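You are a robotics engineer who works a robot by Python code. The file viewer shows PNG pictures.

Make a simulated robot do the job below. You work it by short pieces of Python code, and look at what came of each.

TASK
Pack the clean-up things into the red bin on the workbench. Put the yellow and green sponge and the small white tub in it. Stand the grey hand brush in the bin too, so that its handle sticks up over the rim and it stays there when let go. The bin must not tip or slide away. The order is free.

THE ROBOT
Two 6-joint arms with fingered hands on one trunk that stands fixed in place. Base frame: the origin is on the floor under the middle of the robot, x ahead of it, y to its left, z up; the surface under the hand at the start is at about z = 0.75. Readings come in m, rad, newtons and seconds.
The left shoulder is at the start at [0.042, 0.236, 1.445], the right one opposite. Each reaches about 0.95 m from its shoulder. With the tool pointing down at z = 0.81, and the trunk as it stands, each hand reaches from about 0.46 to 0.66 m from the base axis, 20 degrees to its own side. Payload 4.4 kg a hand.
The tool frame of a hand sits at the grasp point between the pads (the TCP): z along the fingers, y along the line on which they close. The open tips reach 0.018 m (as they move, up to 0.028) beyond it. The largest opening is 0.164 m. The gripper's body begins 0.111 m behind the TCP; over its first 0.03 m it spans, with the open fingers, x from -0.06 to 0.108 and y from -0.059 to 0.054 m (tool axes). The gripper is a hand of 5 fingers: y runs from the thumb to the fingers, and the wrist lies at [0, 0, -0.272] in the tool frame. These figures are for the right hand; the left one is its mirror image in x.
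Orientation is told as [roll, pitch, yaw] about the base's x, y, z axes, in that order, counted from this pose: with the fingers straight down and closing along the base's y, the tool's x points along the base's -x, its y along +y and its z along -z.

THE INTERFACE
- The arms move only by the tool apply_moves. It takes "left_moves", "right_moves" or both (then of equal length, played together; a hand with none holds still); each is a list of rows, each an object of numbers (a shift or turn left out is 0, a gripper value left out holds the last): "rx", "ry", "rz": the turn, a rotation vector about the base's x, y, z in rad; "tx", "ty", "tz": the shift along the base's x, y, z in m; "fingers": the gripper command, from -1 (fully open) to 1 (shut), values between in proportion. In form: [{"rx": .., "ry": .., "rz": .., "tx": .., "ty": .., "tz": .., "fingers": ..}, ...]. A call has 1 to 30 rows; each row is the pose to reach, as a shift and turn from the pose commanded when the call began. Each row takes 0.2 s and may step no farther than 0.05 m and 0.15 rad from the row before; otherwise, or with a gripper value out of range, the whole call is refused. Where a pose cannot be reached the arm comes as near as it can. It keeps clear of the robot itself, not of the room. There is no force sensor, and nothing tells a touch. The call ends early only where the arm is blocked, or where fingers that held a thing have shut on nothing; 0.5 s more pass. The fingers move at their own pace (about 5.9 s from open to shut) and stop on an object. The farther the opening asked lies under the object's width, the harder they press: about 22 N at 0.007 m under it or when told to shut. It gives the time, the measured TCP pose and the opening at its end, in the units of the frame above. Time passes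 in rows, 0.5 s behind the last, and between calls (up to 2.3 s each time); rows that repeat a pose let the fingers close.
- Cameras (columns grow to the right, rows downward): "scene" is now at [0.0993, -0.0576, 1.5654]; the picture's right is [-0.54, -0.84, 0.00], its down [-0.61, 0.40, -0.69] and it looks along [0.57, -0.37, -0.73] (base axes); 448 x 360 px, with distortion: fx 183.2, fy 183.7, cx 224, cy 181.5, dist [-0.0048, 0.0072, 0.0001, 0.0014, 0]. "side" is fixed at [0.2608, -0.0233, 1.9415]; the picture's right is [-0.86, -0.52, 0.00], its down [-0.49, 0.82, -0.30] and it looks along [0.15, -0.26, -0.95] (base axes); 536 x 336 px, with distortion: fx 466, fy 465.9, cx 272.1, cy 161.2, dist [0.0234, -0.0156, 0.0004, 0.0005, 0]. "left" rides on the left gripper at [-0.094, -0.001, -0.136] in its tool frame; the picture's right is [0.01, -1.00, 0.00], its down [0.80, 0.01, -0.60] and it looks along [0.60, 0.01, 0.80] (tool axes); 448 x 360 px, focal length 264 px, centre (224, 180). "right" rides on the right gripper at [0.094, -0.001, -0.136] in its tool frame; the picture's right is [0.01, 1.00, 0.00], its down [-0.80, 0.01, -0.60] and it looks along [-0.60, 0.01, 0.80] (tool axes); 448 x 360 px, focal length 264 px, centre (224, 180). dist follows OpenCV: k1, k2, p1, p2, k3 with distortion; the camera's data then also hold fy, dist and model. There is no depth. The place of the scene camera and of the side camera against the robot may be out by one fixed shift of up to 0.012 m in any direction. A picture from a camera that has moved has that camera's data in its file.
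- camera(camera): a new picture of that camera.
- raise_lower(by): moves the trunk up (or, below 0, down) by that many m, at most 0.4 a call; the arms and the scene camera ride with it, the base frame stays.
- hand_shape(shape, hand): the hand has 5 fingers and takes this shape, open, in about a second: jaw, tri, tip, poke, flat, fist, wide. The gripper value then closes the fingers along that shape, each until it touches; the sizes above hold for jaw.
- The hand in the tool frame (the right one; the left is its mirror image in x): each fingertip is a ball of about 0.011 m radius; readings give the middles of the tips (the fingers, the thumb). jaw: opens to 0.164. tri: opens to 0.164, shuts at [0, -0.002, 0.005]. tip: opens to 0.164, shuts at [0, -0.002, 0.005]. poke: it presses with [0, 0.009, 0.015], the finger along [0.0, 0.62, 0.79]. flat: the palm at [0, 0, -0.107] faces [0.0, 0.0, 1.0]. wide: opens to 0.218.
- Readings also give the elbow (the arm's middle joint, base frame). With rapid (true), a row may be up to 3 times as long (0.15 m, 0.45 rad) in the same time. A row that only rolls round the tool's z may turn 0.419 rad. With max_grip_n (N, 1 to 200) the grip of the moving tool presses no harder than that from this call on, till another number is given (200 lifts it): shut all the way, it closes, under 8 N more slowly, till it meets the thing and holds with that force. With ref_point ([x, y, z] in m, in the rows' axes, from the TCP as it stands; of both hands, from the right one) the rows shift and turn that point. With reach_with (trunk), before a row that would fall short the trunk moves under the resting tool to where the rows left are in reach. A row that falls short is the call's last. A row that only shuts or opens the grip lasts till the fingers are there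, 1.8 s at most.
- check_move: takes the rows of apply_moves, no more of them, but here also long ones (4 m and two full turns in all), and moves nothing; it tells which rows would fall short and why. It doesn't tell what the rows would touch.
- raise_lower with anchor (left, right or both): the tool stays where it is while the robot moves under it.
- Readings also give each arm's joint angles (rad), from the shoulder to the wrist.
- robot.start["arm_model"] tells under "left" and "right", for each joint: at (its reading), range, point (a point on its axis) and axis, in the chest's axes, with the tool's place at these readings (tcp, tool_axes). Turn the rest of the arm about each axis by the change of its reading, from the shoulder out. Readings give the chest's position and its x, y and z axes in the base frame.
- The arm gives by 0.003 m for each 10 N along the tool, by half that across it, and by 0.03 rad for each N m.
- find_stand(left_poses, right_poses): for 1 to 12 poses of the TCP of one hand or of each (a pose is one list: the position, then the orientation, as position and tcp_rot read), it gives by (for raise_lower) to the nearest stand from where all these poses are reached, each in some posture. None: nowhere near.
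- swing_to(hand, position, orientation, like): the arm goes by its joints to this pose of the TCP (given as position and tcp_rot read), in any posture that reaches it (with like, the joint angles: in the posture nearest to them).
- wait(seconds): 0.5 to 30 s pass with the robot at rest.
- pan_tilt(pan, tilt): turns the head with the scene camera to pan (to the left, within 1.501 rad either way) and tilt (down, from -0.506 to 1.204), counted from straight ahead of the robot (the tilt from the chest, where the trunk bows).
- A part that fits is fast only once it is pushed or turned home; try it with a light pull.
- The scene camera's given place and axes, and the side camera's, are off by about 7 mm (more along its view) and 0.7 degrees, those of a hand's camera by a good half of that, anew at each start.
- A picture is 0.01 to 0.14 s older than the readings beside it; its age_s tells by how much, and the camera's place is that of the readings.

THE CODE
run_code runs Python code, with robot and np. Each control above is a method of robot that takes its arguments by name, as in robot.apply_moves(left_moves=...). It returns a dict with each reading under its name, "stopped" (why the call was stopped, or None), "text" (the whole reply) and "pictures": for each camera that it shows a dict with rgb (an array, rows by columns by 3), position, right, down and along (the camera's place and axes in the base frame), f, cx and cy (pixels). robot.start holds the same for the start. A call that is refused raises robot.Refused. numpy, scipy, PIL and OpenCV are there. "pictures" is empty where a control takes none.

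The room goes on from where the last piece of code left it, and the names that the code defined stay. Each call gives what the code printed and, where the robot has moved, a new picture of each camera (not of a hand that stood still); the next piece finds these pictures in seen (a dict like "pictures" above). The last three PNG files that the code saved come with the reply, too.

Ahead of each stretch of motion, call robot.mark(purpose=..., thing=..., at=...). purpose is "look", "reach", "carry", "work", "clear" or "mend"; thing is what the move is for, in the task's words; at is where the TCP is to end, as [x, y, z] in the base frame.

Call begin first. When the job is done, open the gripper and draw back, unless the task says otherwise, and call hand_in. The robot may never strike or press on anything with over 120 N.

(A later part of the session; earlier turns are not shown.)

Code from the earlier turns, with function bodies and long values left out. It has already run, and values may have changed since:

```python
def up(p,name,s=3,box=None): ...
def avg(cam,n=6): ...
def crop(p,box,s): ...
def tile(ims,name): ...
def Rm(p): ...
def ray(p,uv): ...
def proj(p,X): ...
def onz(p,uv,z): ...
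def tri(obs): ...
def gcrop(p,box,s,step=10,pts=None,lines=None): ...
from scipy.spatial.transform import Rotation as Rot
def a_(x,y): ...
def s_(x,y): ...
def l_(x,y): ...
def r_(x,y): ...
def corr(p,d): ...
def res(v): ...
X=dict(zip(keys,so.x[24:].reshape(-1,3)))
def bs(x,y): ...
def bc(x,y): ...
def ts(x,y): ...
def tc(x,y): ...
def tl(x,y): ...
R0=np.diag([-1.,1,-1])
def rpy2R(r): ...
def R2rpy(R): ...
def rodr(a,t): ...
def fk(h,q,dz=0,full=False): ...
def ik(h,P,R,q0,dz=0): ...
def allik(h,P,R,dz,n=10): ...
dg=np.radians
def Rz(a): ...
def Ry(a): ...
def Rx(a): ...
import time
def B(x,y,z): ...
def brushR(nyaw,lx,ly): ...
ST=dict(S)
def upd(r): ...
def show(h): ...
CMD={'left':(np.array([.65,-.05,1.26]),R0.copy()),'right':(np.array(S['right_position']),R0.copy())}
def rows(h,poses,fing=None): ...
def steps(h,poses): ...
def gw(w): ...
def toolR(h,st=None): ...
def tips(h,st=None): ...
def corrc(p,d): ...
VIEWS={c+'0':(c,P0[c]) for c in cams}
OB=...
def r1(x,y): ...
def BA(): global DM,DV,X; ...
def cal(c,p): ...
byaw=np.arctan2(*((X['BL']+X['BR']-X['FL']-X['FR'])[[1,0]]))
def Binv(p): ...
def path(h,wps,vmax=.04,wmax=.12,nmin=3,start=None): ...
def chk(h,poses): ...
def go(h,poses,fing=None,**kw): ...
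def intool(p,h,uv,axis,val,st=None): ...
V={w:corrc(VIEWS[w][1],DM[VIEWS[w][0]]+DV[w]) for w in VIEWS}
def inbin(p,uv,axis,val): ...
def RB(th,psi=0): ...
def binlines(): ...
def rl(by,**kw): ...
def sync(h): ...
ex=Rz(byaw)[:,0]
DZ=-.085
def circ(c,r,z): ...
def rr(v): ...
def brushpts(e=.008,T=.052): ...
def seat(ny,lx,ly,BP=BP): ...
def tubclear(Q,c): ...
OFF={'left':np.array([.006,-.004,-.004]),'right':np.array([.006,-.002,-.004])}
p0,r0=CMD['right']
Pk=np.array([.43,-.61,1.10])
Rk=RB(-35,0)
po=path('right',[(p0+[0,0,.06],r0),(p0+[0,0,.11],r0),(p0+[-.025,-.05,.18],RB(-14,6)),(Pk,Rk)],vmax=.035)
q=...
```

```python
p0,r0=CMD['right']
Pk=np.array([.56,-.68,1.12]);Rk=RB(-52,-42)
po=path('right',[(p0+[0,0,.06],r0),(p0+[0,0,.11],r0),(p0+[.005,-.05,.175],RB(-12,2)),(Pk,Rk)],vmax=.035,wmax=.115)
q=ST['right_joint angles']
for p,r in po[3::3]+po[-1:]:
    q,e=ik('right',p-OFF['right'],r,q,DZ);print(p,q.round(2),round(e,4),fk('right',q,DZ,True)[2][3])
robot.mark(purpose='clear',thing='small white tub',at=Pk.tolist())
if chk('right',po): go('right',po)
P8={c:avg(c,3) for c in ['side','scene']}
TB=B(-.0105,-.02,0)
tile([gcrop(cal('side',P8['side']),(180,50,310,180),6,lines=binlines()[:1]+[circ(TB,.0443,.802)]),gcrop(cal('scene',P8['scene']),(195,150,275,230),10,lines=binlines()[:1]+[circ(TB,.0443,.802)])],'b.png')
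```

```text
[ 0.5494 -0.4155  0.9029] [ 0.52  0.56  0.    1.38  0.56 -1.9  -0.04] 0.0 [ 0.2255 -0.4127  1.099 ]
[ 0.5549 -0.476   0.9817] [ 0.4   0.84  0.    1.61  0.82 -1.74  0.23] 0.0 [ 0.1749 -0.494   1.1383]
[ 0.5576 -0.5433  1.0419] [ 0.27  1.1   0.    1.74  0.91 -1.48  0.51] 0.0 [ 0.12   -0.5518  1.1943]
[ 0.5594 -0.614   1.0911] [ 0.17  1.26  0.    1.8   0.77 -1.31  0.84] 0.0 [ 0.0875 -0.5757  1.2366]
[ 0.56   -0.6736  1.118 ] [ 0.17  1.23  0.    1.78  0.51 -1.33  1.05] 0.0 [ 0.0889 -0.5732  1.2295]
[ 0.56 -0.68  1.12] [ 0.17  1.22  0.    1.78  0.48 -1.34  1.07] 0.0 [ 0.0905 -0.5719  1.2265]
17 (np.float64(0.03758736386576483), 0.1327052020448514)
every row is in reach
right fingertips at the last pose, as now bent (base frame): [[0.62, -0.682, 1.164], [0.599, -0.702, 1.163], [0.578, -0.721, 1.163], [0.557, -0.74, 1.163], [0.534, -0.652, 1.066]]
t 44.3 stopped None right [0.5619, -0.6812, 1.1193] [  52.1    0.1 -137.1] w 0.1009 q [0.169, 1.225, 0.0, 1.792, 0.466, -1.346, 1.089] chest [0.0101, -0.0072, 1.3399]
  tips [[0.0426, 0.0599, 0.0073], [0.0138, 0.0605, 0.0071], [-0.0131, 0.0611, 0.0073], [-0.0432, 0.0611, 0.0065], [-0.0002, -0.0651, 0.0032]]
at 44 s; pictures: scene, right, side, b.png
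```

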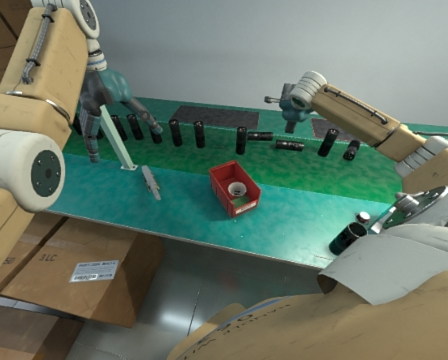

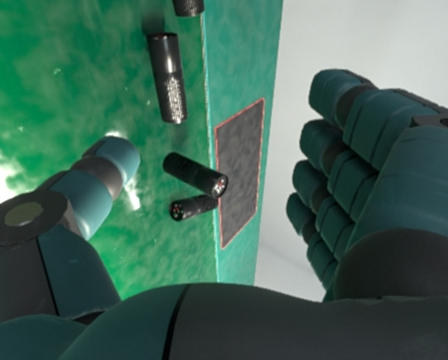

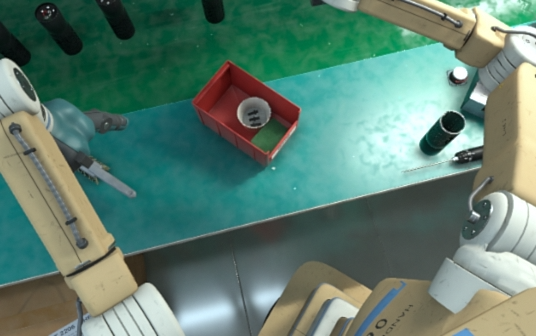

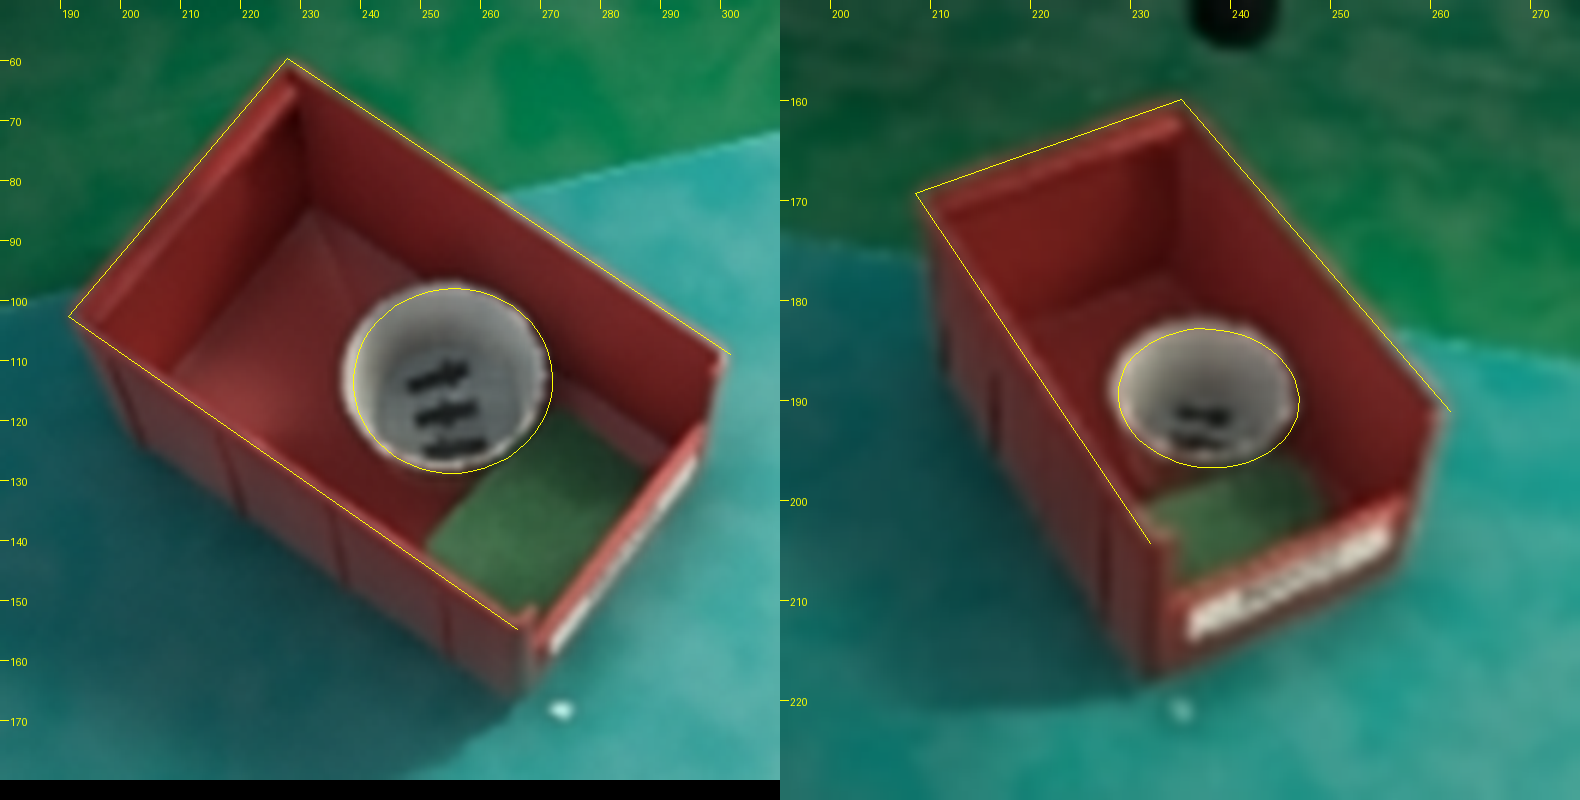

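```python
robot.mark(purpose='reach',thing='grey hand brush',at=[.75,-.07,.815])
rl(-.195);DZ=-.28;show('left');sync('left')
P9={c:avg(c,3) for c in ['side','scene','left']};ST9=dict(ST)
def RG(a,yaw=-180,by=-2.3): return Rz(dg(by))@Ry(-dg(a))@Rz(dg(yaw))@R0
p0=CMD['left'][0];p1=np.array([.735,-.07,.895]);n=25
v=np.ones(n);v[:2]=(.35,.75);v[-3:]=(.85,.55,.25);ss=np.cumsum(v)/v.sum()
poA=[(p0+(p1-p0)*s,RG(22*s,-174*s,-2.3*s)) for s in ss]
chk('left',poA)
tile([gcrop(cal('side',P9['side']),(30,110,150,210),7),gcrop(cal('scene',P9['scene']),(90,100,180,190),9)],'b.png')
```

```text
trunk -0.19490000000000007 None
t 47.3 stopped None left [0.6514, -0.0507, 0.9652] [0.2 1.2 0.3] w 0.164 q [1.534, -0.086, 0.0, 0.688, 0.279, -2.051, 2.117] chest [0.0216, -0.0047, 1.145]
  tips [[-0.0431, 0.0923, 0.0061], [-0.0143, 0.0934, 0.0064], [0.0148, 0.093, 0.0059], [0.0426, 0.0932, 0.0065], [-0.0004, -0.0973, 0.0033]]
25 (np.float64(0.004872877898842519), 0.13630027157810395)
left hand would fall short: row 23, 24, 25 (row 23: the arm would meet the robot's body; short by 0.006 m and 0.157 rad; the last pose is in reach with the trunk moved by -0.05 m; with reach_with the robot looks for a place from which the rows are in reach)
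left fingertips at the last pose, as now bent (base frame): [[0.701, -0.163, 0.878], [0.728, -0.161, 0.889], [0.754, -0.16, 0.899], [0.781, -0.158, 0.91], [0.73, 0.029, 0.89]]
at 47 s; pictures: scene, right, left, side, b.png
```

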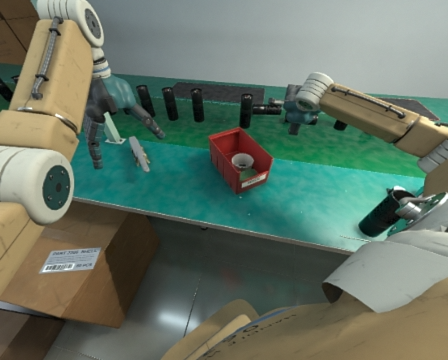

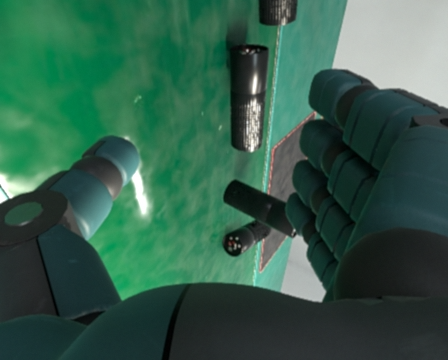

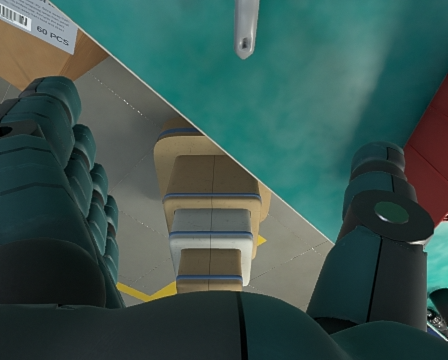

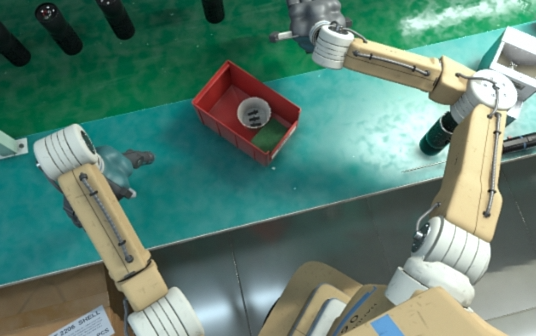

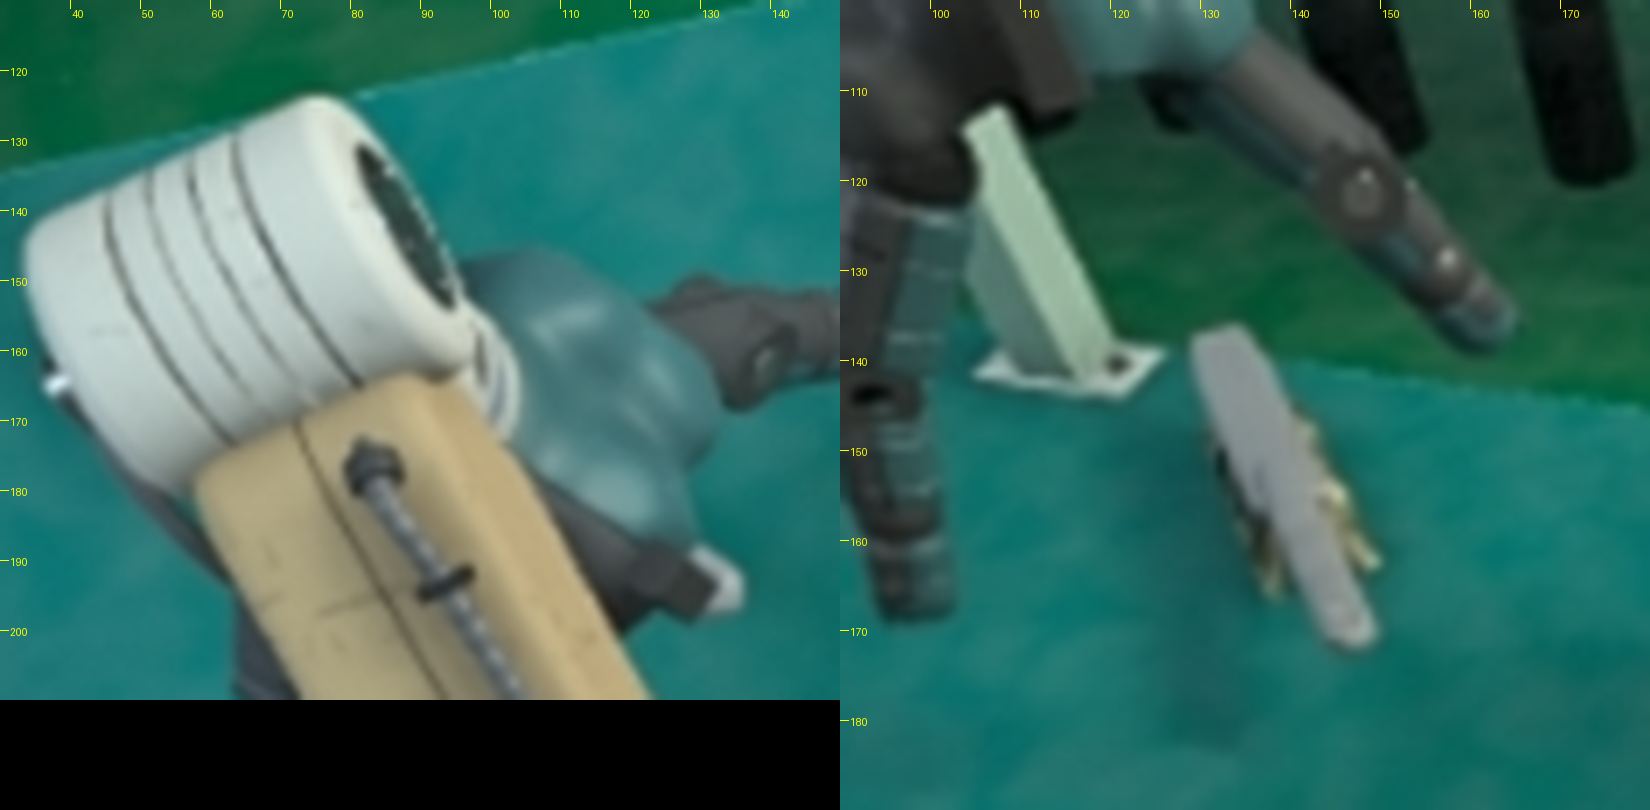

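```python
print(ST['chest axes'],ST['trunk travel left (down, up)'],ST['right_position'],ST['right_elbow'])
CH0=np.array(ST['chest position']);CA=np.array(ST['chest axes']).T
for h in OFF: OFF[h]=np.array(ST[h+'_position'])-fk(h,ST[h+'_joint angles'])[0]
print(OFF)
q=ST['left_joint angles']
for i,(p,r) in enumerate(poA):
    q,e=ik('left',p-OFF['left'],r,q)
    if i>18:print(i+1,q.round(3),round(e,4))
def pose6(p,R): return [float(a) for a in list(p)+list(R2rpy(R))]
for a in(18,22,26):
  for x in(.75,.765):
    p=np.array([x,-.07,.813]);print(a,x,ik('left',p-OFF['left'],RG(a),q)[0].round(2),robot.find_stand(left_poses=[pose6(p,RG(a))])['text'])
for ny in(95,100,105,110):
    G=Ry(-dg(22))@Rz(dg(180))@R0;Rb=brushR(ny,5,20);P=B(*seat(ny,5,20)[0])-Rb[:,0]*0.21+Rb[:,2]*.008
    print(ny,*ik('left',P-OFF['left'],Rb@G,[1.02,-0.34,0,0.75,0.81,-0.92,0.86]),robot.find_stand(left_poses=[pose6(P,Rb@G)])['text'])
    print('  R',*ik('right',P-OFF['right'],Rb@G,[0.62,-0.17,0,1.23,-1.44,-1.48,-0.53]),robot.find_stand(right_poses=[pose6(P,Rb@G)])['text'])
```

```text
[[0.998, 0.0003, -0.0633], [0.0, 1.0, 0.0043], [0.0633, -0.0043, 0.998]] [-0.396, 0.345] [0.5594, -0.6797, 0.925] [0.0866, -0.5834, 1.0641]
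{'left': array([ 0.0076, -0.0062, -0.0076]), 'right': array([ 0.0078, -0.0055, -0.0094])}
20 [ 1.347 -0.172  0.     0.843  0.    -1.737 -0.518] 0.0
21 [ 1.338 -0.176  0.     0.846 -0.013 -1.717 -0.654] 0.0
22 [ 1.329 -0.18   0.     0.848 -0.025 -1.696 -0.79 ] 0.0
23 [ 1.321 -0.184  0.     0.85  -0.036 -1.678 -0.906] 0.0
24 [ 1.316 -0.186  0.     0.851 -0.043 -1.666 -0.981] 0.0
25 [ 1.314 -0.187  0.     0.851 -0.046 -1.661 -1.015] 0.0
18 0.75 [ 1.42 -0.17  0.    0.4   0.04 -1.37 -1.11] by: None
18 0.765 [ 1.54 -0.15  0.    0.18  0.09 -1.24 -1.12] by: None
22 0.75 [ 1.28 -0.2   0.    0.65 -0.06 -1.43 -1.11] by: -0.2
22 0.765 [ 1.39 -0.17  0.    0.45 -0.01 -1.33 -1.1 ] by: -0.2
26 0.75 [ 1.19 -0.23  0.    0.8  -0.15 -1.44 -1.12] by: -0.2
26 0.765 [ 1.26 -0.2   0.    0.67 -0.11 -1.37 -1.11] by: -0.2
95 [ 1.1599 -0.1709  0.      0.5444  1.5899 -1.1414  0.1347] 1.4434059294534152e-11 by: -0.3
  R [ 1.049  -0.1228  0.      0.7432 -1.5085 -1.9518 -0.2073] 1.3071674556759476e-13 by: -0.3
100 [ 1.0093 -0.2178  0.      0.8208  1.4114 -1.0774  0.3385] 5.728623937575544e-10 by: -0.3
  R [ 0.9247 -0.1587  0.      0.9728 -1.5859 -1.8562 -0.3578] 7.824615142433678e-14 by: -0.3
105 [ 0.9053 -0.2695  0.      1.0027  1.2489 -1.0331  0.4924] 4.3650298322229355e-11 by: -0.3
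  R [ 0.8253 -0.1953  0.      1.1511 -1.6264 -1.754  -0.4753] 1.9722936009161004e-12 by: -0.3
110 [ 0.8218 -0.3276  0.      1.1404  1.0878 -1.0017  0.6215] 9.222278064916412e-08 by: None
  R [ 0.739  -0.2314  0.      1.3025 -1.6423 -1.6494 -0.5784] 6.88229016761978e-11 by: -0.2
at 47 s; pictures: scene, side
```

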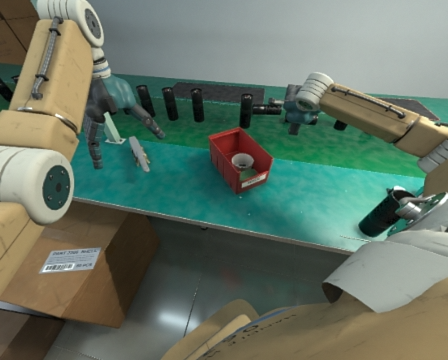

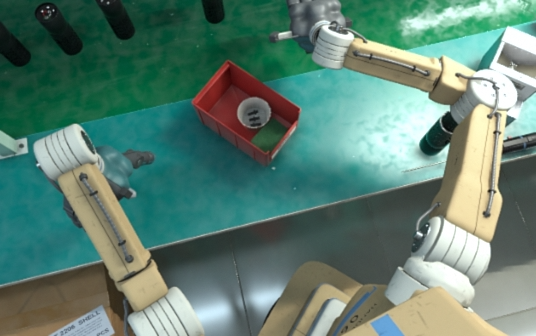

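```python
def seat(ny,lx,ly,BP=BP):
    Rb=Rz(-byaw)@brushR(ny,lx,ly);Q=BP@Rb.T;z=.752-Q[:,2].min();Q=Q+[0,0,z];L=Q[Q[:,2]<.873][:,1]
    y=.072-L.max() if ly>0 else -.072-L.min();x=.103-Q[(Q[:,2]<.871)&(Q[:,2]>.86)][:,0].max()
    return np.array([x,y,z]),Q+[x,y,0]
TBb=np.array([-.0065,-.02])
for a in(20,):
  G=Ry(-dg(a))@Rz(dg(180))@R0
  for ny,ly in[(120,20),(135,20),(150,20),(240,-20),(250,-20),(258,-20),(265,-20),(270,-20)]:
    Rb=brushR(ny,5,ly);f,Q=seat(ny,5,ly);P=B(*f)-Rb[:,0]*0.21+Rb[:,2]*.008
    for dz in(0,-.1):
        q,e=ik('right',P-OFF['right'],Rb@G,[0.62,-0.17,0,1.23,-1.44,-1.48,-0.53] if ly>0 else [.6,.8,0,.6,1.5,-1.8,1.5 if 0 else -2],dz);print(a,ny,dz,q.round(2),round(e,3),end=' | ')
    print(round(tubclear(Q,TBb),4),robot.find_stand(right_poses=[pose6(P,Rb@G)])['text'])
for a in(10,15,20):
    p=np.array([.755,-.07,.813]);print(a,*ik('right',p-OFF['right'],RG(a),[1.08,-0.03,0,0.6,0.01,-1.29,1.93]),robot.find_stand(right_poses=[pose6(p,RG(a))])['text'])
```

```text
20 120 0 [ 0.57 -0.31  0.    1.56 -1.65 -1.41 -0.75] 0.0 | 20 120 -0.1 [ 0.73 -0.28  0.    1.67 -1.59 -1.49 -1.  ] 0.0 | 0.0122 by: -0.3
20 135 0 [ 0.4  -0.37  0.    1.86 -1.45 -1.15 -1.07] 0.0 | 20 135 -0.1 [ 0.61 -0.32  0.    1.95 -1.37 -1.33 -1.32] 0.0 | 0.0079 by: -0.3
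20 150 0 [ 0.32 -0.33  0.    2.08 -1.07 -1.1  -1.45] 0.0 | 20 150 -0.1 [ 0.56 -0.24  0.    2.17 -1.01 -1.39 -1.62] 0.0 | 0.0053 by: -0.2
20 240 0 [ 0.48  1.06  0.    0.8   2.44 -1.5  -2.9 ] 0.0 | 20 240 -0.1 [ 0.48  1.2   0.    0.95  2.53 -1.43 -2.73] 0.0 | -0.0026 by: -0.2
20 250 0 [ 0.7   1.01  0.    0.49  2.3  -1.76 -3.  ] 0.021 | 20 250 -0.1 [ 0.9   1.08  0.    0.38  2.25 -1.86 -2.92] 0.0 | 0.0034 by: None
20 258 0 [ 0.73  1.    0.    0.48  2.27 -1.83 -3.  ] 0.054 | 20 258 -0.1 [ 0.98  1.05  0.    0.27  2.18 -1.97 -3.  ] 0.029 | 0.0097 by: None
20 265 0 [ 0.76  0.99  0.    0.48  2.26 -1.88 -3.  ] 0.083 | 20 265 -0.1 [ 0.97  1.04  0.    0.31  2.2  -2.   -3.  ] 0.058 | 0.0128 by: None
20 270 0 [ 0.78  0.99  0.    0.48  2.25 -1.92 -3.  ] 0.104 | 20 270 -0.1 [ 0.96  1.03  0.    0.35  2.23 -2.01 -3.  ] 0.079 | 0.0136 by: None
10 [ 1.3379  0.0267  0.      0.5298  0.1525 -1.5729  1.9271] 5.606260817457066e-12 by: None
15 [ 1.2053  0.0012  0.      0.7851  0.0766 -1.6187  1.9382] 3.7111477920902166e-09 by: None
20 [ 1.1089 -0.0264  0.      0.9559  0.0051 -1.6164  1.9351] 7.856679626417301e-11 by: None
at 47 s; pictures: scene, side
```

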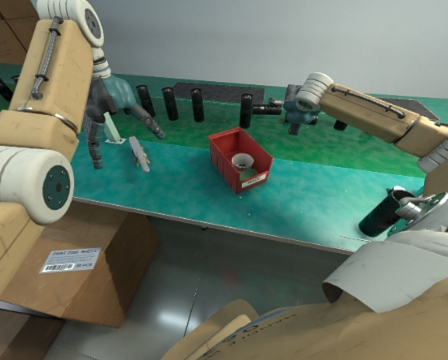

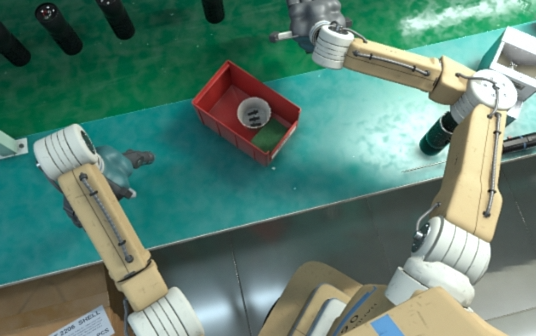

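```python
import re
def cm(h,poses): return robot.check_move(**{h+'_moves':rows(h,poses)})['text'].split('\n')[0]
qc=np.array(ST['left_joint angles'])
for q1_ in(0.7,0.9,1.1,1.3,1.5,1.7):
    qs=[qc+(np.array([q1_,0.1,0,1.0,.3,-1.3,2.0])-qc)*s for s in np.linspace(0,1,7)[1:]]
    qs+=[np.array([q1_,b,0,1.0,.3,-1.3,2.0]) for b in np.arange(.06,-.41,-.02)]
    t=cm('left',[(fk('left',q)[0]+OFF['left'],fk('left',q)[1]) for q in qs])
    m_=re.search(r'\(row (\d+): ([^;]*);',t);print(q1_,(qs[int(m_.group(1))-1][1],m_.group(2)) if m_ else t)
for a in(22,):
  for x in(.75,.765):
    print(a,x,cm('left',poA[:20:3]+[(np.array([x,-.07,.86]),RG(a)),(np.array([x,-.07,.813]),RG(a))]))
for ny in(90,95,100,105):
    G=Ry(-dg(22))@Rz(dg(180))@R0;Rb=brushR(ny,5,20);P=B(*seat(ny,5,20)[0])-Rb[:,0]*0.21+Rb[:,2]*.008
    print(ny,*ik('left',P-OFF['left'],Rb@G,[1.02,-0.34,0,0.75,0.81,-0.92,0.86]),cm('left',poA[:20:3]+[(P+[0,0,.1],Rb@G),(P,Rb@G)]))
```

```text
0.7 (np.float64(-0.20000000000000007), "the arm would meet the robot's body")
0.9 (np.float64(-0.22000000000000003), "the arm would meet the robot's body")
1.1 (np.float64(-0.22000000000000003), "the arm would meet the robot's body")
1.3 (np.float64(-0.20000000000000007), "the arm would meet the robot's body")
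1.5 (np.float64(-0.16000000000000003), "the arm would meet the robot's body")
1.7 (np.float64(-0.10000000000000003), "the arm would meet the robot's body")
22 0.75 left hand would fall short: row 8, 9 (row 8: the arm would meet the robot's body; short by 0.055 m and 5.131 rad; the last pose is in reach with the trunk moved by -0.2 m; with reach_with the robot looks for a place from which the rows are in reach)
22 0.765 left hand would fall short: row 8, 9 (row 8: the arm would meet the robot's body; short by 0.063 m and 5.114 rad; the last pose is in reach with the trunk moved by -0.05 m; with reach_with the robot looks for a place from which the rows are in reach)
90 [ 1.3559 -0.1415  0.      0.1758  1.7567 -1.2227 -0.1059] 0.01004717286510152 left hand would fall short: row 9 (row 9: the arm is stretched; short by 0.071 m and 0.0 rad; the last pose is in reach with the trunk moved by -0.05 m; with reach_with the robot looks for a place from which the rows are in reach)
95 [ 1.1523 -0.1723  0.      0.5582  1.583  -1.1419  0.1425] 3.311728942614656e-12 every row is in reach
100 [ 1.0046 -0.2194  0.      0.8288  1.4067 -1.0787  0.3427] 3.458733797596433e-10 left hand would fall short: row 9 (row 9: the arm would meet the robot's body; short by 0.072 m and 0.0 rad; the last pose is in reach with the trunk moved by -0.15 m; with reach_with the robot looks for a place from which the rows are in reach)
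105 [ 0.9014 -0.2712  0.      1.0089  1.2448 -1.0349  0.4953] 2.1959581988560062e-11 left hand would fall short: row 8, 9 (row 8: the arm would meet the robot's body; short by 0.019 m and 0.14 rad; the last pose is in reach with the trunk moved by -0.3 m; with reach_with the robot looks for a place from which the rows are in reach)
at 47 s; pictures: scene, side
```

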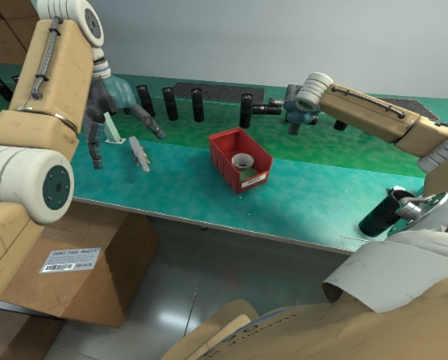

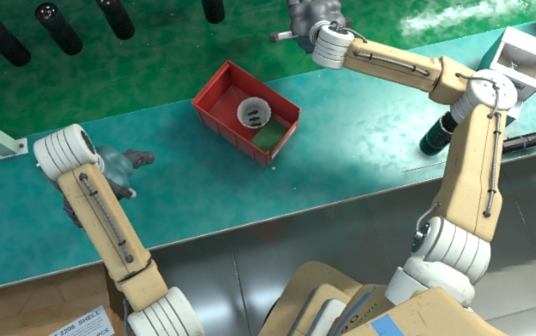

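```python
def RG(a,yaw=-180,by=-2.3,roll=0): return Rz(dg(by))@Rx(-dg(roll))@Ry(-dg(a))@Rz(dg(yaw))@R0
p0,r0=CMD['left'];p1=np.array([.735,-.062,.895]);Rres=Rot.from_matrix(r0@R0.T).as_rotvec()
poA=[(p0+(p1-p0)*s,Rot.from_rotvec(Rres*(1-s)).as_matrix()@RG(19*s,-174*s,-2.3*s,7*s)) for s in ss]
for a in(14,17,20):
  for x in(.745,.76):
    p=np.array([x,-.071,.813]);print(a,x,ik('left',p-OFF['left'],RG(a,roll=7),[1.3,-.2,0,.6,0,-1.4,-1.1])[0].round(2),cm('left',poA[::3]+[(p,RG(a,roll=7))]))
if chk('left',poA): go('left',poA,gw(.06))
P10={c:avg(c,4) for c in ['side','scene','left']};ST10=dict(ST)
gcrop(cal('left',P10['left']),(120,0,340,300),4,pts=[X['hole']]).save('a.png')
tile([gcrop(cal('left',P9['left']),(215,0,280,70),10,pts=[X['hole']]),gcrop(cal('scene',P10['scene']),(90,100,180,190),9,pts=np.vstack([X['hole'],tips('left')]))],'b.png')
```

```text
14 0.745 [ 1.42 -0.12  0.    0.4   0.2  -1.39 -1.15] left hand would fall short: row 10 (row 10: the arm would meet the robot's body; short by 0.072 m and 5.288 rad; another posture of the arm reaches the last pose; with reach_with the robot looks for a place from which the rows are in reach)
14 0.76 [ 1.53 -0.1   0.    0.18  0.26 -1.25 -1.18] left hand would fall short: row 10 (row 10: the arm would meet the robot's body; short by 0.074 m and 5.253 rad; the last pose is in reach with the trunk moved by -0.1 m; with reach_with the robot looks for a place from which the rows are in reach)
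17 0.745 [ 1.31 -0.14  0.    0.61  0.13 -1.44 -1.13] left hand would fall short: row 10 (row 10: the arm would meet the robot's body; short by 0.07 m and 5.219 rad; another posture of the arm reaches the last pose; with reach_with the robot looks for a place from which the rows are in reach)
17 0.76 [ 1.44 -0.11  0.    0.36  0.19 -1.31 -1.15] left hand would fall short: row 10 (row 10: the arm would meet the robot's body; short by 0.073 m and 5.201 rad; the last pose is in reach with the trunk moved by -0.05 m; with reach_with the robot looks for a place from which the rows are in reach)
20 0.745 [ 1.23 -0.16  0.    0.74  0.07 -1.46 -1.13] left hand would fall short: row 10 (row 10: the arm would meet the robot's body; short by 0.069 m and 5.166 rad; another posture of the arm reaches the last pose; with reach_with the robot looks for a place from which the rows are in reach)
20 0.76 [ 1.31 -0.14  0.    0.58  0.11 -1.38 -1.13] left hand would fall short: row 10 (row 10: the arm would meet the robot's body; short by 0.072 m and 5.166 rad; another posture of the arm reaches the last pose; with reach_with the robot looks for a place from which the rows are in reach)
25 (np.float64(0.004824101228490428), 0.13638882748475098)
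every row is in reach
left fingertips at the last pose, as now bent (base frame): [[0.7, -0.157, 0.891], [0.728, -0.154, 0.9], [0.754, -0.151, 0.909], [0.782, -0.148, 0.918], [0.729, 0.036, 0.879]]
t 53.4 stopped None left [0.7348, -0.0592, 0.8957] [   9.1   17.8 -173.6] w 0.0592 q [1.285, -0.122, 0.0, 0.904, 0.115, -1.681, -1.009] chest [0.0219, -0.0047, 1.1449]
  tips [[-0.0431, 0.0407, 0.0053], [-0.0142, 0.0413, 0.0061], [0.0141, 0.0404, 0.0065], [0.0423, 0.0421, 0.0064], [0.0007, -0.0436, 0.0037]]
at 53 s; pictures: scene, left, side, a.png, b.png
```

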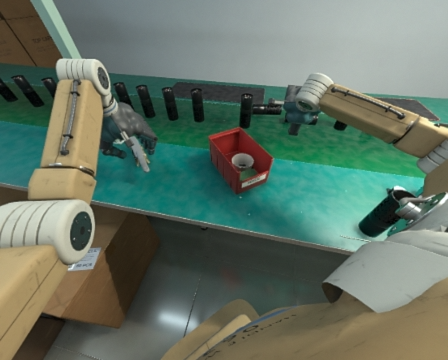

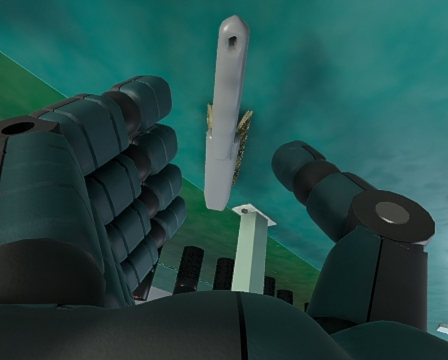

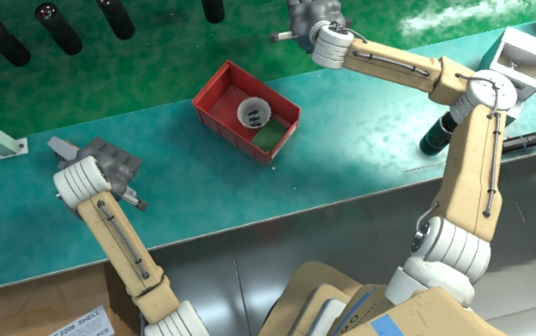

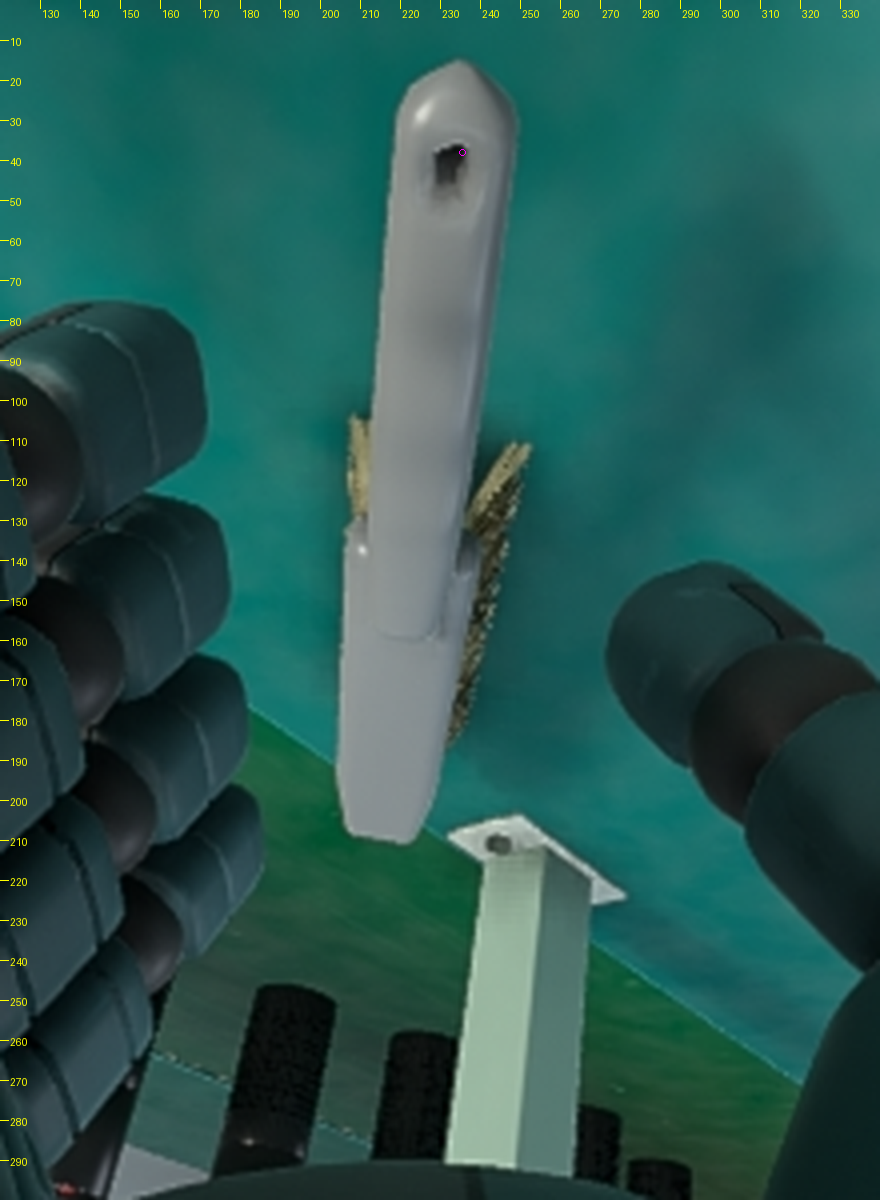

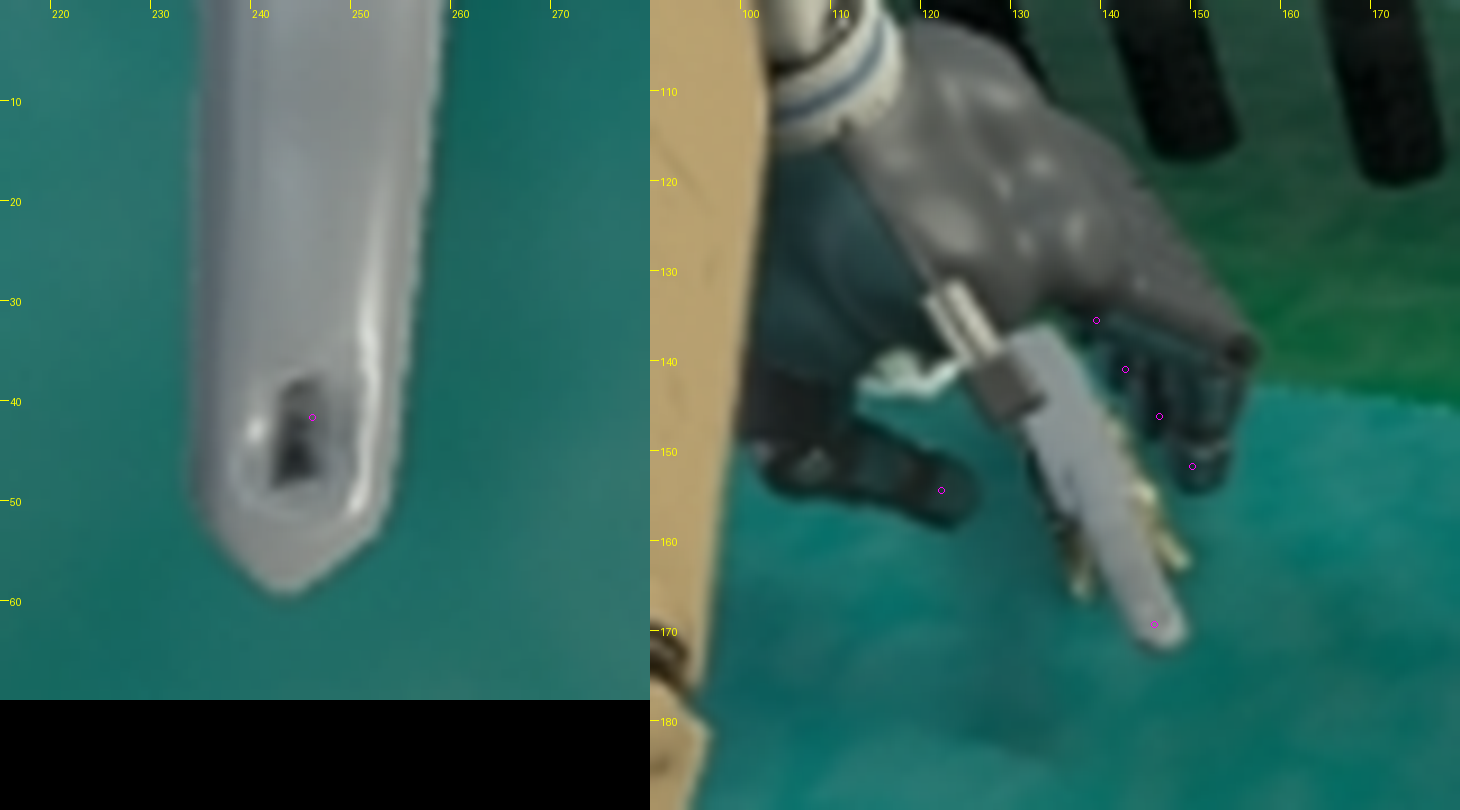

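```python
VIEWS['left9']=('left',P9['left']);VIEWS['left10']=('left',P10['left']);VIEWS['scene9']=('scene',P9['scene'])
def l10(x,y): return (120+x/4,y/4)
def l9(x,y): return (215+x/10,y/10)
def s9(x,y): return (90+(x-840)/9,100+y/9)
OB+=[('left9','hole',l9(296,432),.7),('left10','hole',l10(449,168),.8),
('left9','tip',l9(283,598),.7),('left10','tip',l10(460,58),.7),('left0','tip',l_(94,134),.7),('side0','tip',bs(765,568),.8),('scene9','tip',s9(1358,651),.8),
('left10','brR',l10(349,414),1),('side0','brR',bs(563,348),.8),('scene0','brR',bc(1414,421),.8),('scene9','brR',s9(1383,567),.8),
('left10','brL',l10(531,443),1),('side0','brL',bs(463,474),.8),('scene0','brL',bc(1316,463),.8),('scene9','brL',s9(1268,600),.8),
('left10','hst',l10(405,637),1),('side0','hst',bs(398,325),.8),
('left10','end',l10(380,841),1),('scene0','end',bc(1252,178),.8),('scene9','end',s9(1216,330),.8)]
BA()
V={w:corrc(VIEWS[w][1],DM[VIEWS[w][0]]+DV[w]) for w in VIEWS}
c=V['left10']
print('far bristle',onz(c,l10(462,735),.749),onz(c,l10(452,745),.749))
for z in(.80,.81):
  print(z,[onz(c,l10(*xy),z) for xy in[(381,300),(496,300),(371,450),(476,450)]])
print('end corners',onz(c,l10(347,835),X['end'][2]),onz(c,l10(413,843),X['end'][2]),onz(c,l10(336,775),X['end'][2]),onz(c,l10(438,790),X['end'][2]))
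gcrop(cal('side',P10['side']),(30,120,110,190),10,pts=[X['end']]).save('a.png')
```

```text
cost 21.033451571358306 120
side [-0.0006  0.0008 -0.0096 -0.0031  0.001  -0.0033]
scene [-0.0065 -0.0007 -0.0141 -0.012  -0.006  -0.0041]
left [-0.0001  0.0014 -0.0015 -0.0054 -0.002  -0.0043]
right [ 0.0015  0.0019  0.0013 -0.0074  0.0032  0.0035]
BL [ 0.6831 -0.3319  0.8744]
BLb [ 0.6794 -0.3379  0.7439]
BR [ 0.6707 -0.4821  0.8735]
FL [ 0.4504 -0.3126  0.8729]
FLb [ 0.4542 -0.3176  0.7443]
FR [ 0.4376 -0.461   0.8719]
FRb [ 0.4395 -0.4583  0.7527]
brL [ 0.8087 -0.0444  0.7535]
brR [ 0.8078 -0.0979  0.7526]
end [ 0.9623 -0.0761  0.8091]
hole [ 0.6954 -0.0679  0.821 ]
hst [ 0.8279 -0.0709  0.8159]
sp1 [ 0.4364 -0.3238  0.7486]
sp2 [ 0.3594 -0.305   0.7483]
spA [ 0.5397 -0.1798  0.7802]
spB [ 0.4663 -0.2371  0.7783]
spC [ 0.4291 -0.1862  0.7831]
spD [ 0.5022 -0.1303  0.7781]
tip [ 0.6799 -0.0678  0.8177]
far bristle [ 0.9711 -0.0511  0.749 ] [ 0.9799 -0.0547  0.749 ]
0.8 [array([ 0.7364, -0.0822,  0.8   ]), array([ 0.7328, -0.0581,  0.8   ]), array([ 0.7778, -0.0838,  0.8   ]), array([ 0.7731, -0.0583,  0.8   ])]
0.81 [array([ 0.7296, -0.0806,  0.81  ]), array([ 0.7261, -0.0577,  0.81  ]), array([ 0.7688, -0.0821,  0.81  ]), array([ 0.7644, -0.058 ,  0.81  ])]
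end corners [ 0.9616 -0.0888  0.8091] [ 0.9595 -0.0633  0.8091] [ 0.9184 -0.0925  0.8091] [ 0.9177 -0.0565  0.8091]
at 53 s; pictures: a.png
```

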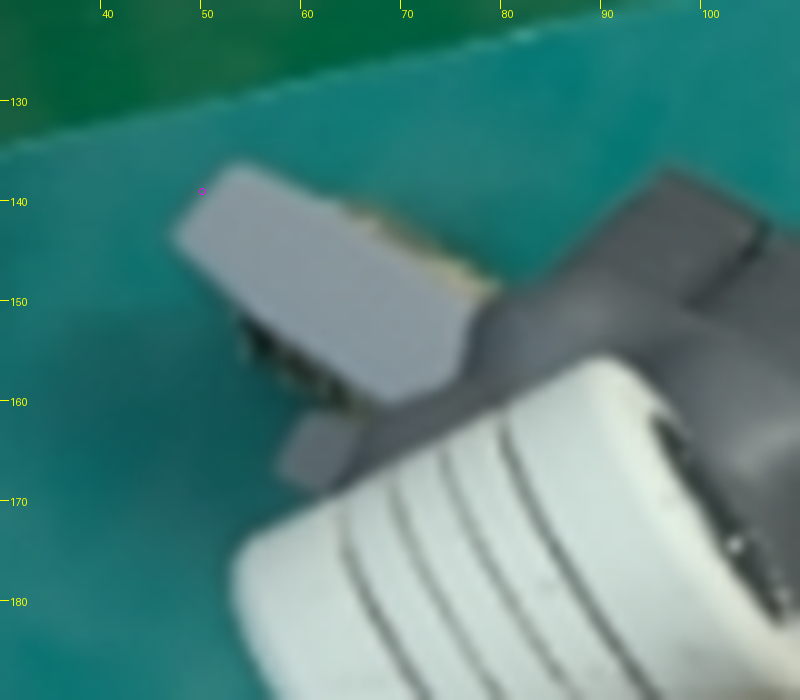

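```python
sync('left')
Rg=RG(15,-180,-1.7,7);Pg=np.array([.750,-.0707,.816])
po=path('left',[(Pg+[-.003,.001,.03],Rg),(Pg,Rg)],vmax=.02)
if chk('left',po): go('left',po,gw(.046))
print(tips('left'))
P11={c:avg(c,4) for c in ['side','scene','left']};ST11=dict(ST)
gcrop(cal('left',P11['left']),(100,0,350,300),4,pts=np.vstack([[X[k] for k in('hole','tip','brL','brR','end','hst')],tips('left')])).save('a.png')
tile([gcrop(cal('scene',P11['scene']),(90,100,180,190),9,pts=np.vstack([X['hole'],tips('left')]))],'b.png')
```

```text
7 (np.float64(0.017383523604541862), 0.04152110069616132)
every row is in reach
left fingertips at the last pose, as now bent (base frame): [[0.708, -0.113, 0.805], [0.736, -0.113, 0.812], [0.763, -0.113, 0.82], [0.791, -0.113, 0.827], [0.751, -0.028, 0.809]]
t 55.3 stopped None left [0.7515, -0.0725, 0.8165] [   7.2   14.6 -179.9] w 0.046 q [1.449, -0.115, 0.0, 0.353, 0.206, -1.342, -1.136] chest [0.0235, -0.0064, 1.1442]
  tips [[-0.0428, 0.0337, 0.0069], [-0.0144, 0.0341, 0.0051], [0.0134, 0.0346, 0.0064], [0.0427, 0.0333, 0.006], [-0.0001, -0.0375, 0.0024]]
[[ 0.7108 -0.1069  0.8032]
 [ 0.7378 -0.107   0.8121]
 [ 0.765  -0.1076  0.8179]
 [ 0.7933 -0.1062  0.8255]
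 [ 0.7531 -0.0356  0.8096]]
at 55 s; pictures: scene, left, side, a.png, b.png
```

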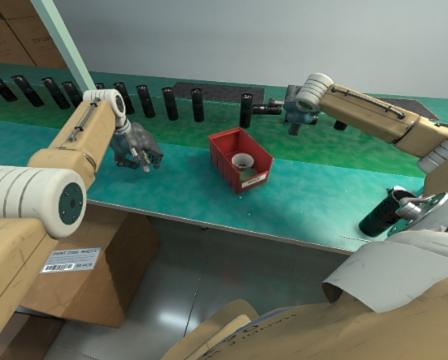

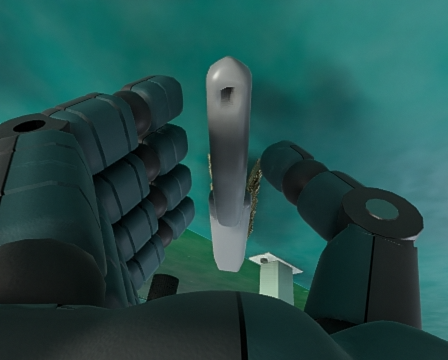

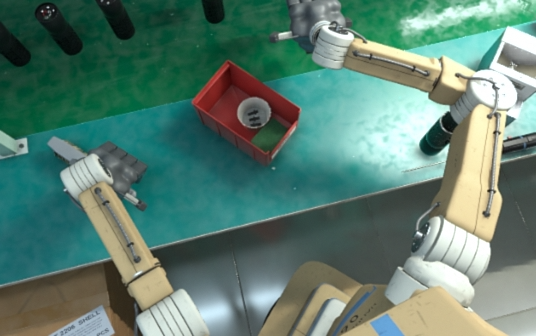

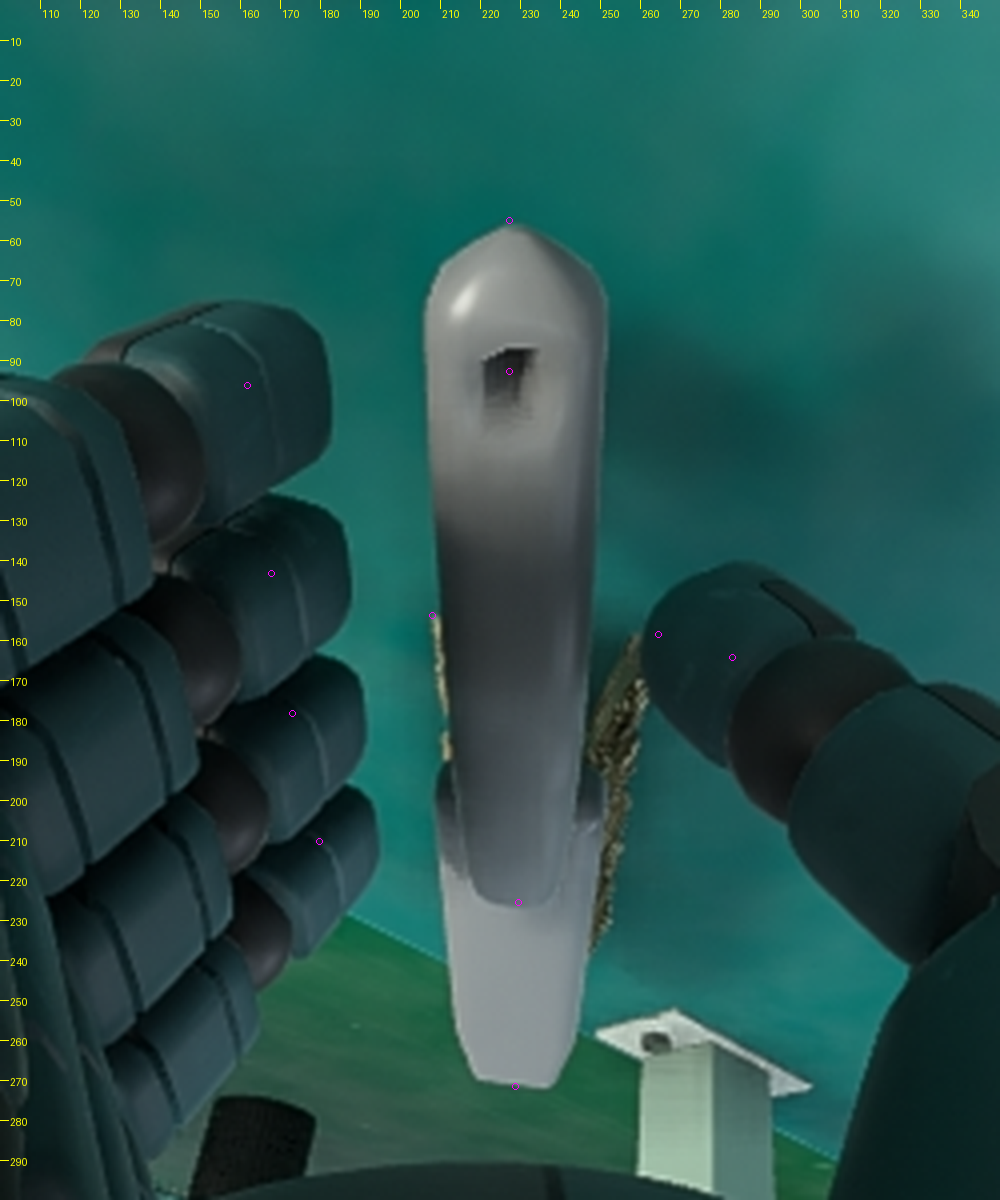

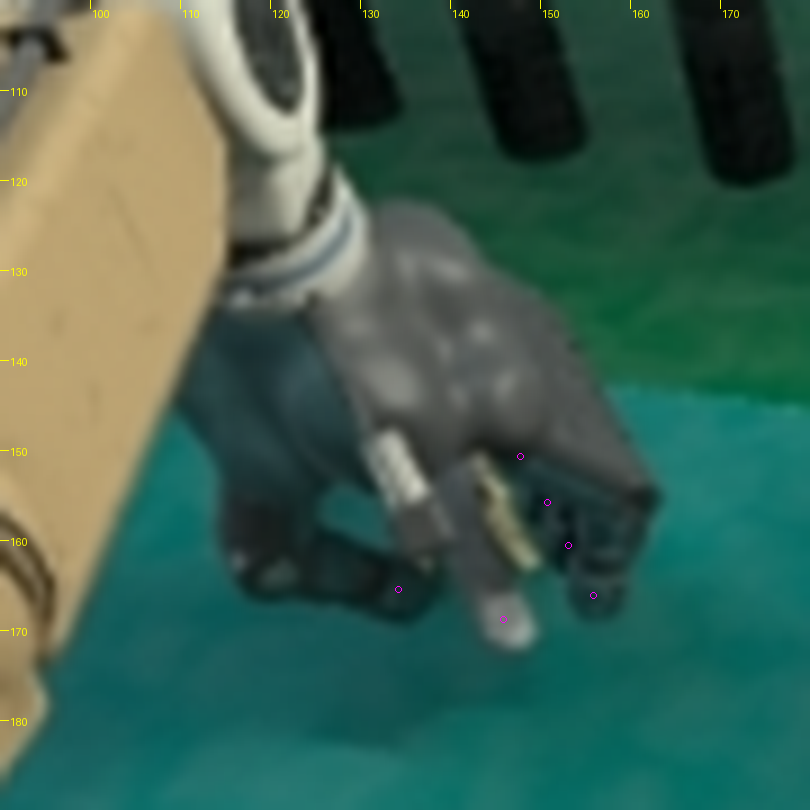

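```python
p0,r0=CMD['left'];p1=p0+[0,.0022,-.002]
go('left',[(p1,r0),(p1,r0)],[gw(.04),gw(.011)],max_grip_n=24)
print(tips('left'))
P12={c:avg(c,3) for c in ['left']};ST12=dict(ST)
gcrop(cal('left',P12['left']),(100,0,350,300),4,pts=np.vstack([[X[k] for k in('hole','tip','brL','brR','end','hst')],tips('left')])).save('a.png')
```

```text
t 56.8 stopped None left [0.7517, -0.0701, 0.8137] [   7.2   14.7 -179.9] w 0.0227 q [1.424, -0.117, 0.0, 0.393, 0.197, -1.36, -1.136] chest [0.0238, -0.0064, 1.1442]
  tips [[-0.0425, 0.0215, 0.0056], [-0.0145, 0.0211, 0.0059], [0.0138, 0.0207, 0.0061], [0.0433, 0.0213, 0.0057], [-0.0007, -0.0216, 0.0018]]
[[ 0.7113 -0.0922  0.8002]
 [ 0.7385 -0.0918  0.8069]
 [ 0.766  -0.0914  0.8139]
 [ 0.7944 -0.0919  0.8218]
 [ 0.7521 -0.0489  0.8092]]
at 57 s; pictures: scene, left, side, a.png
```

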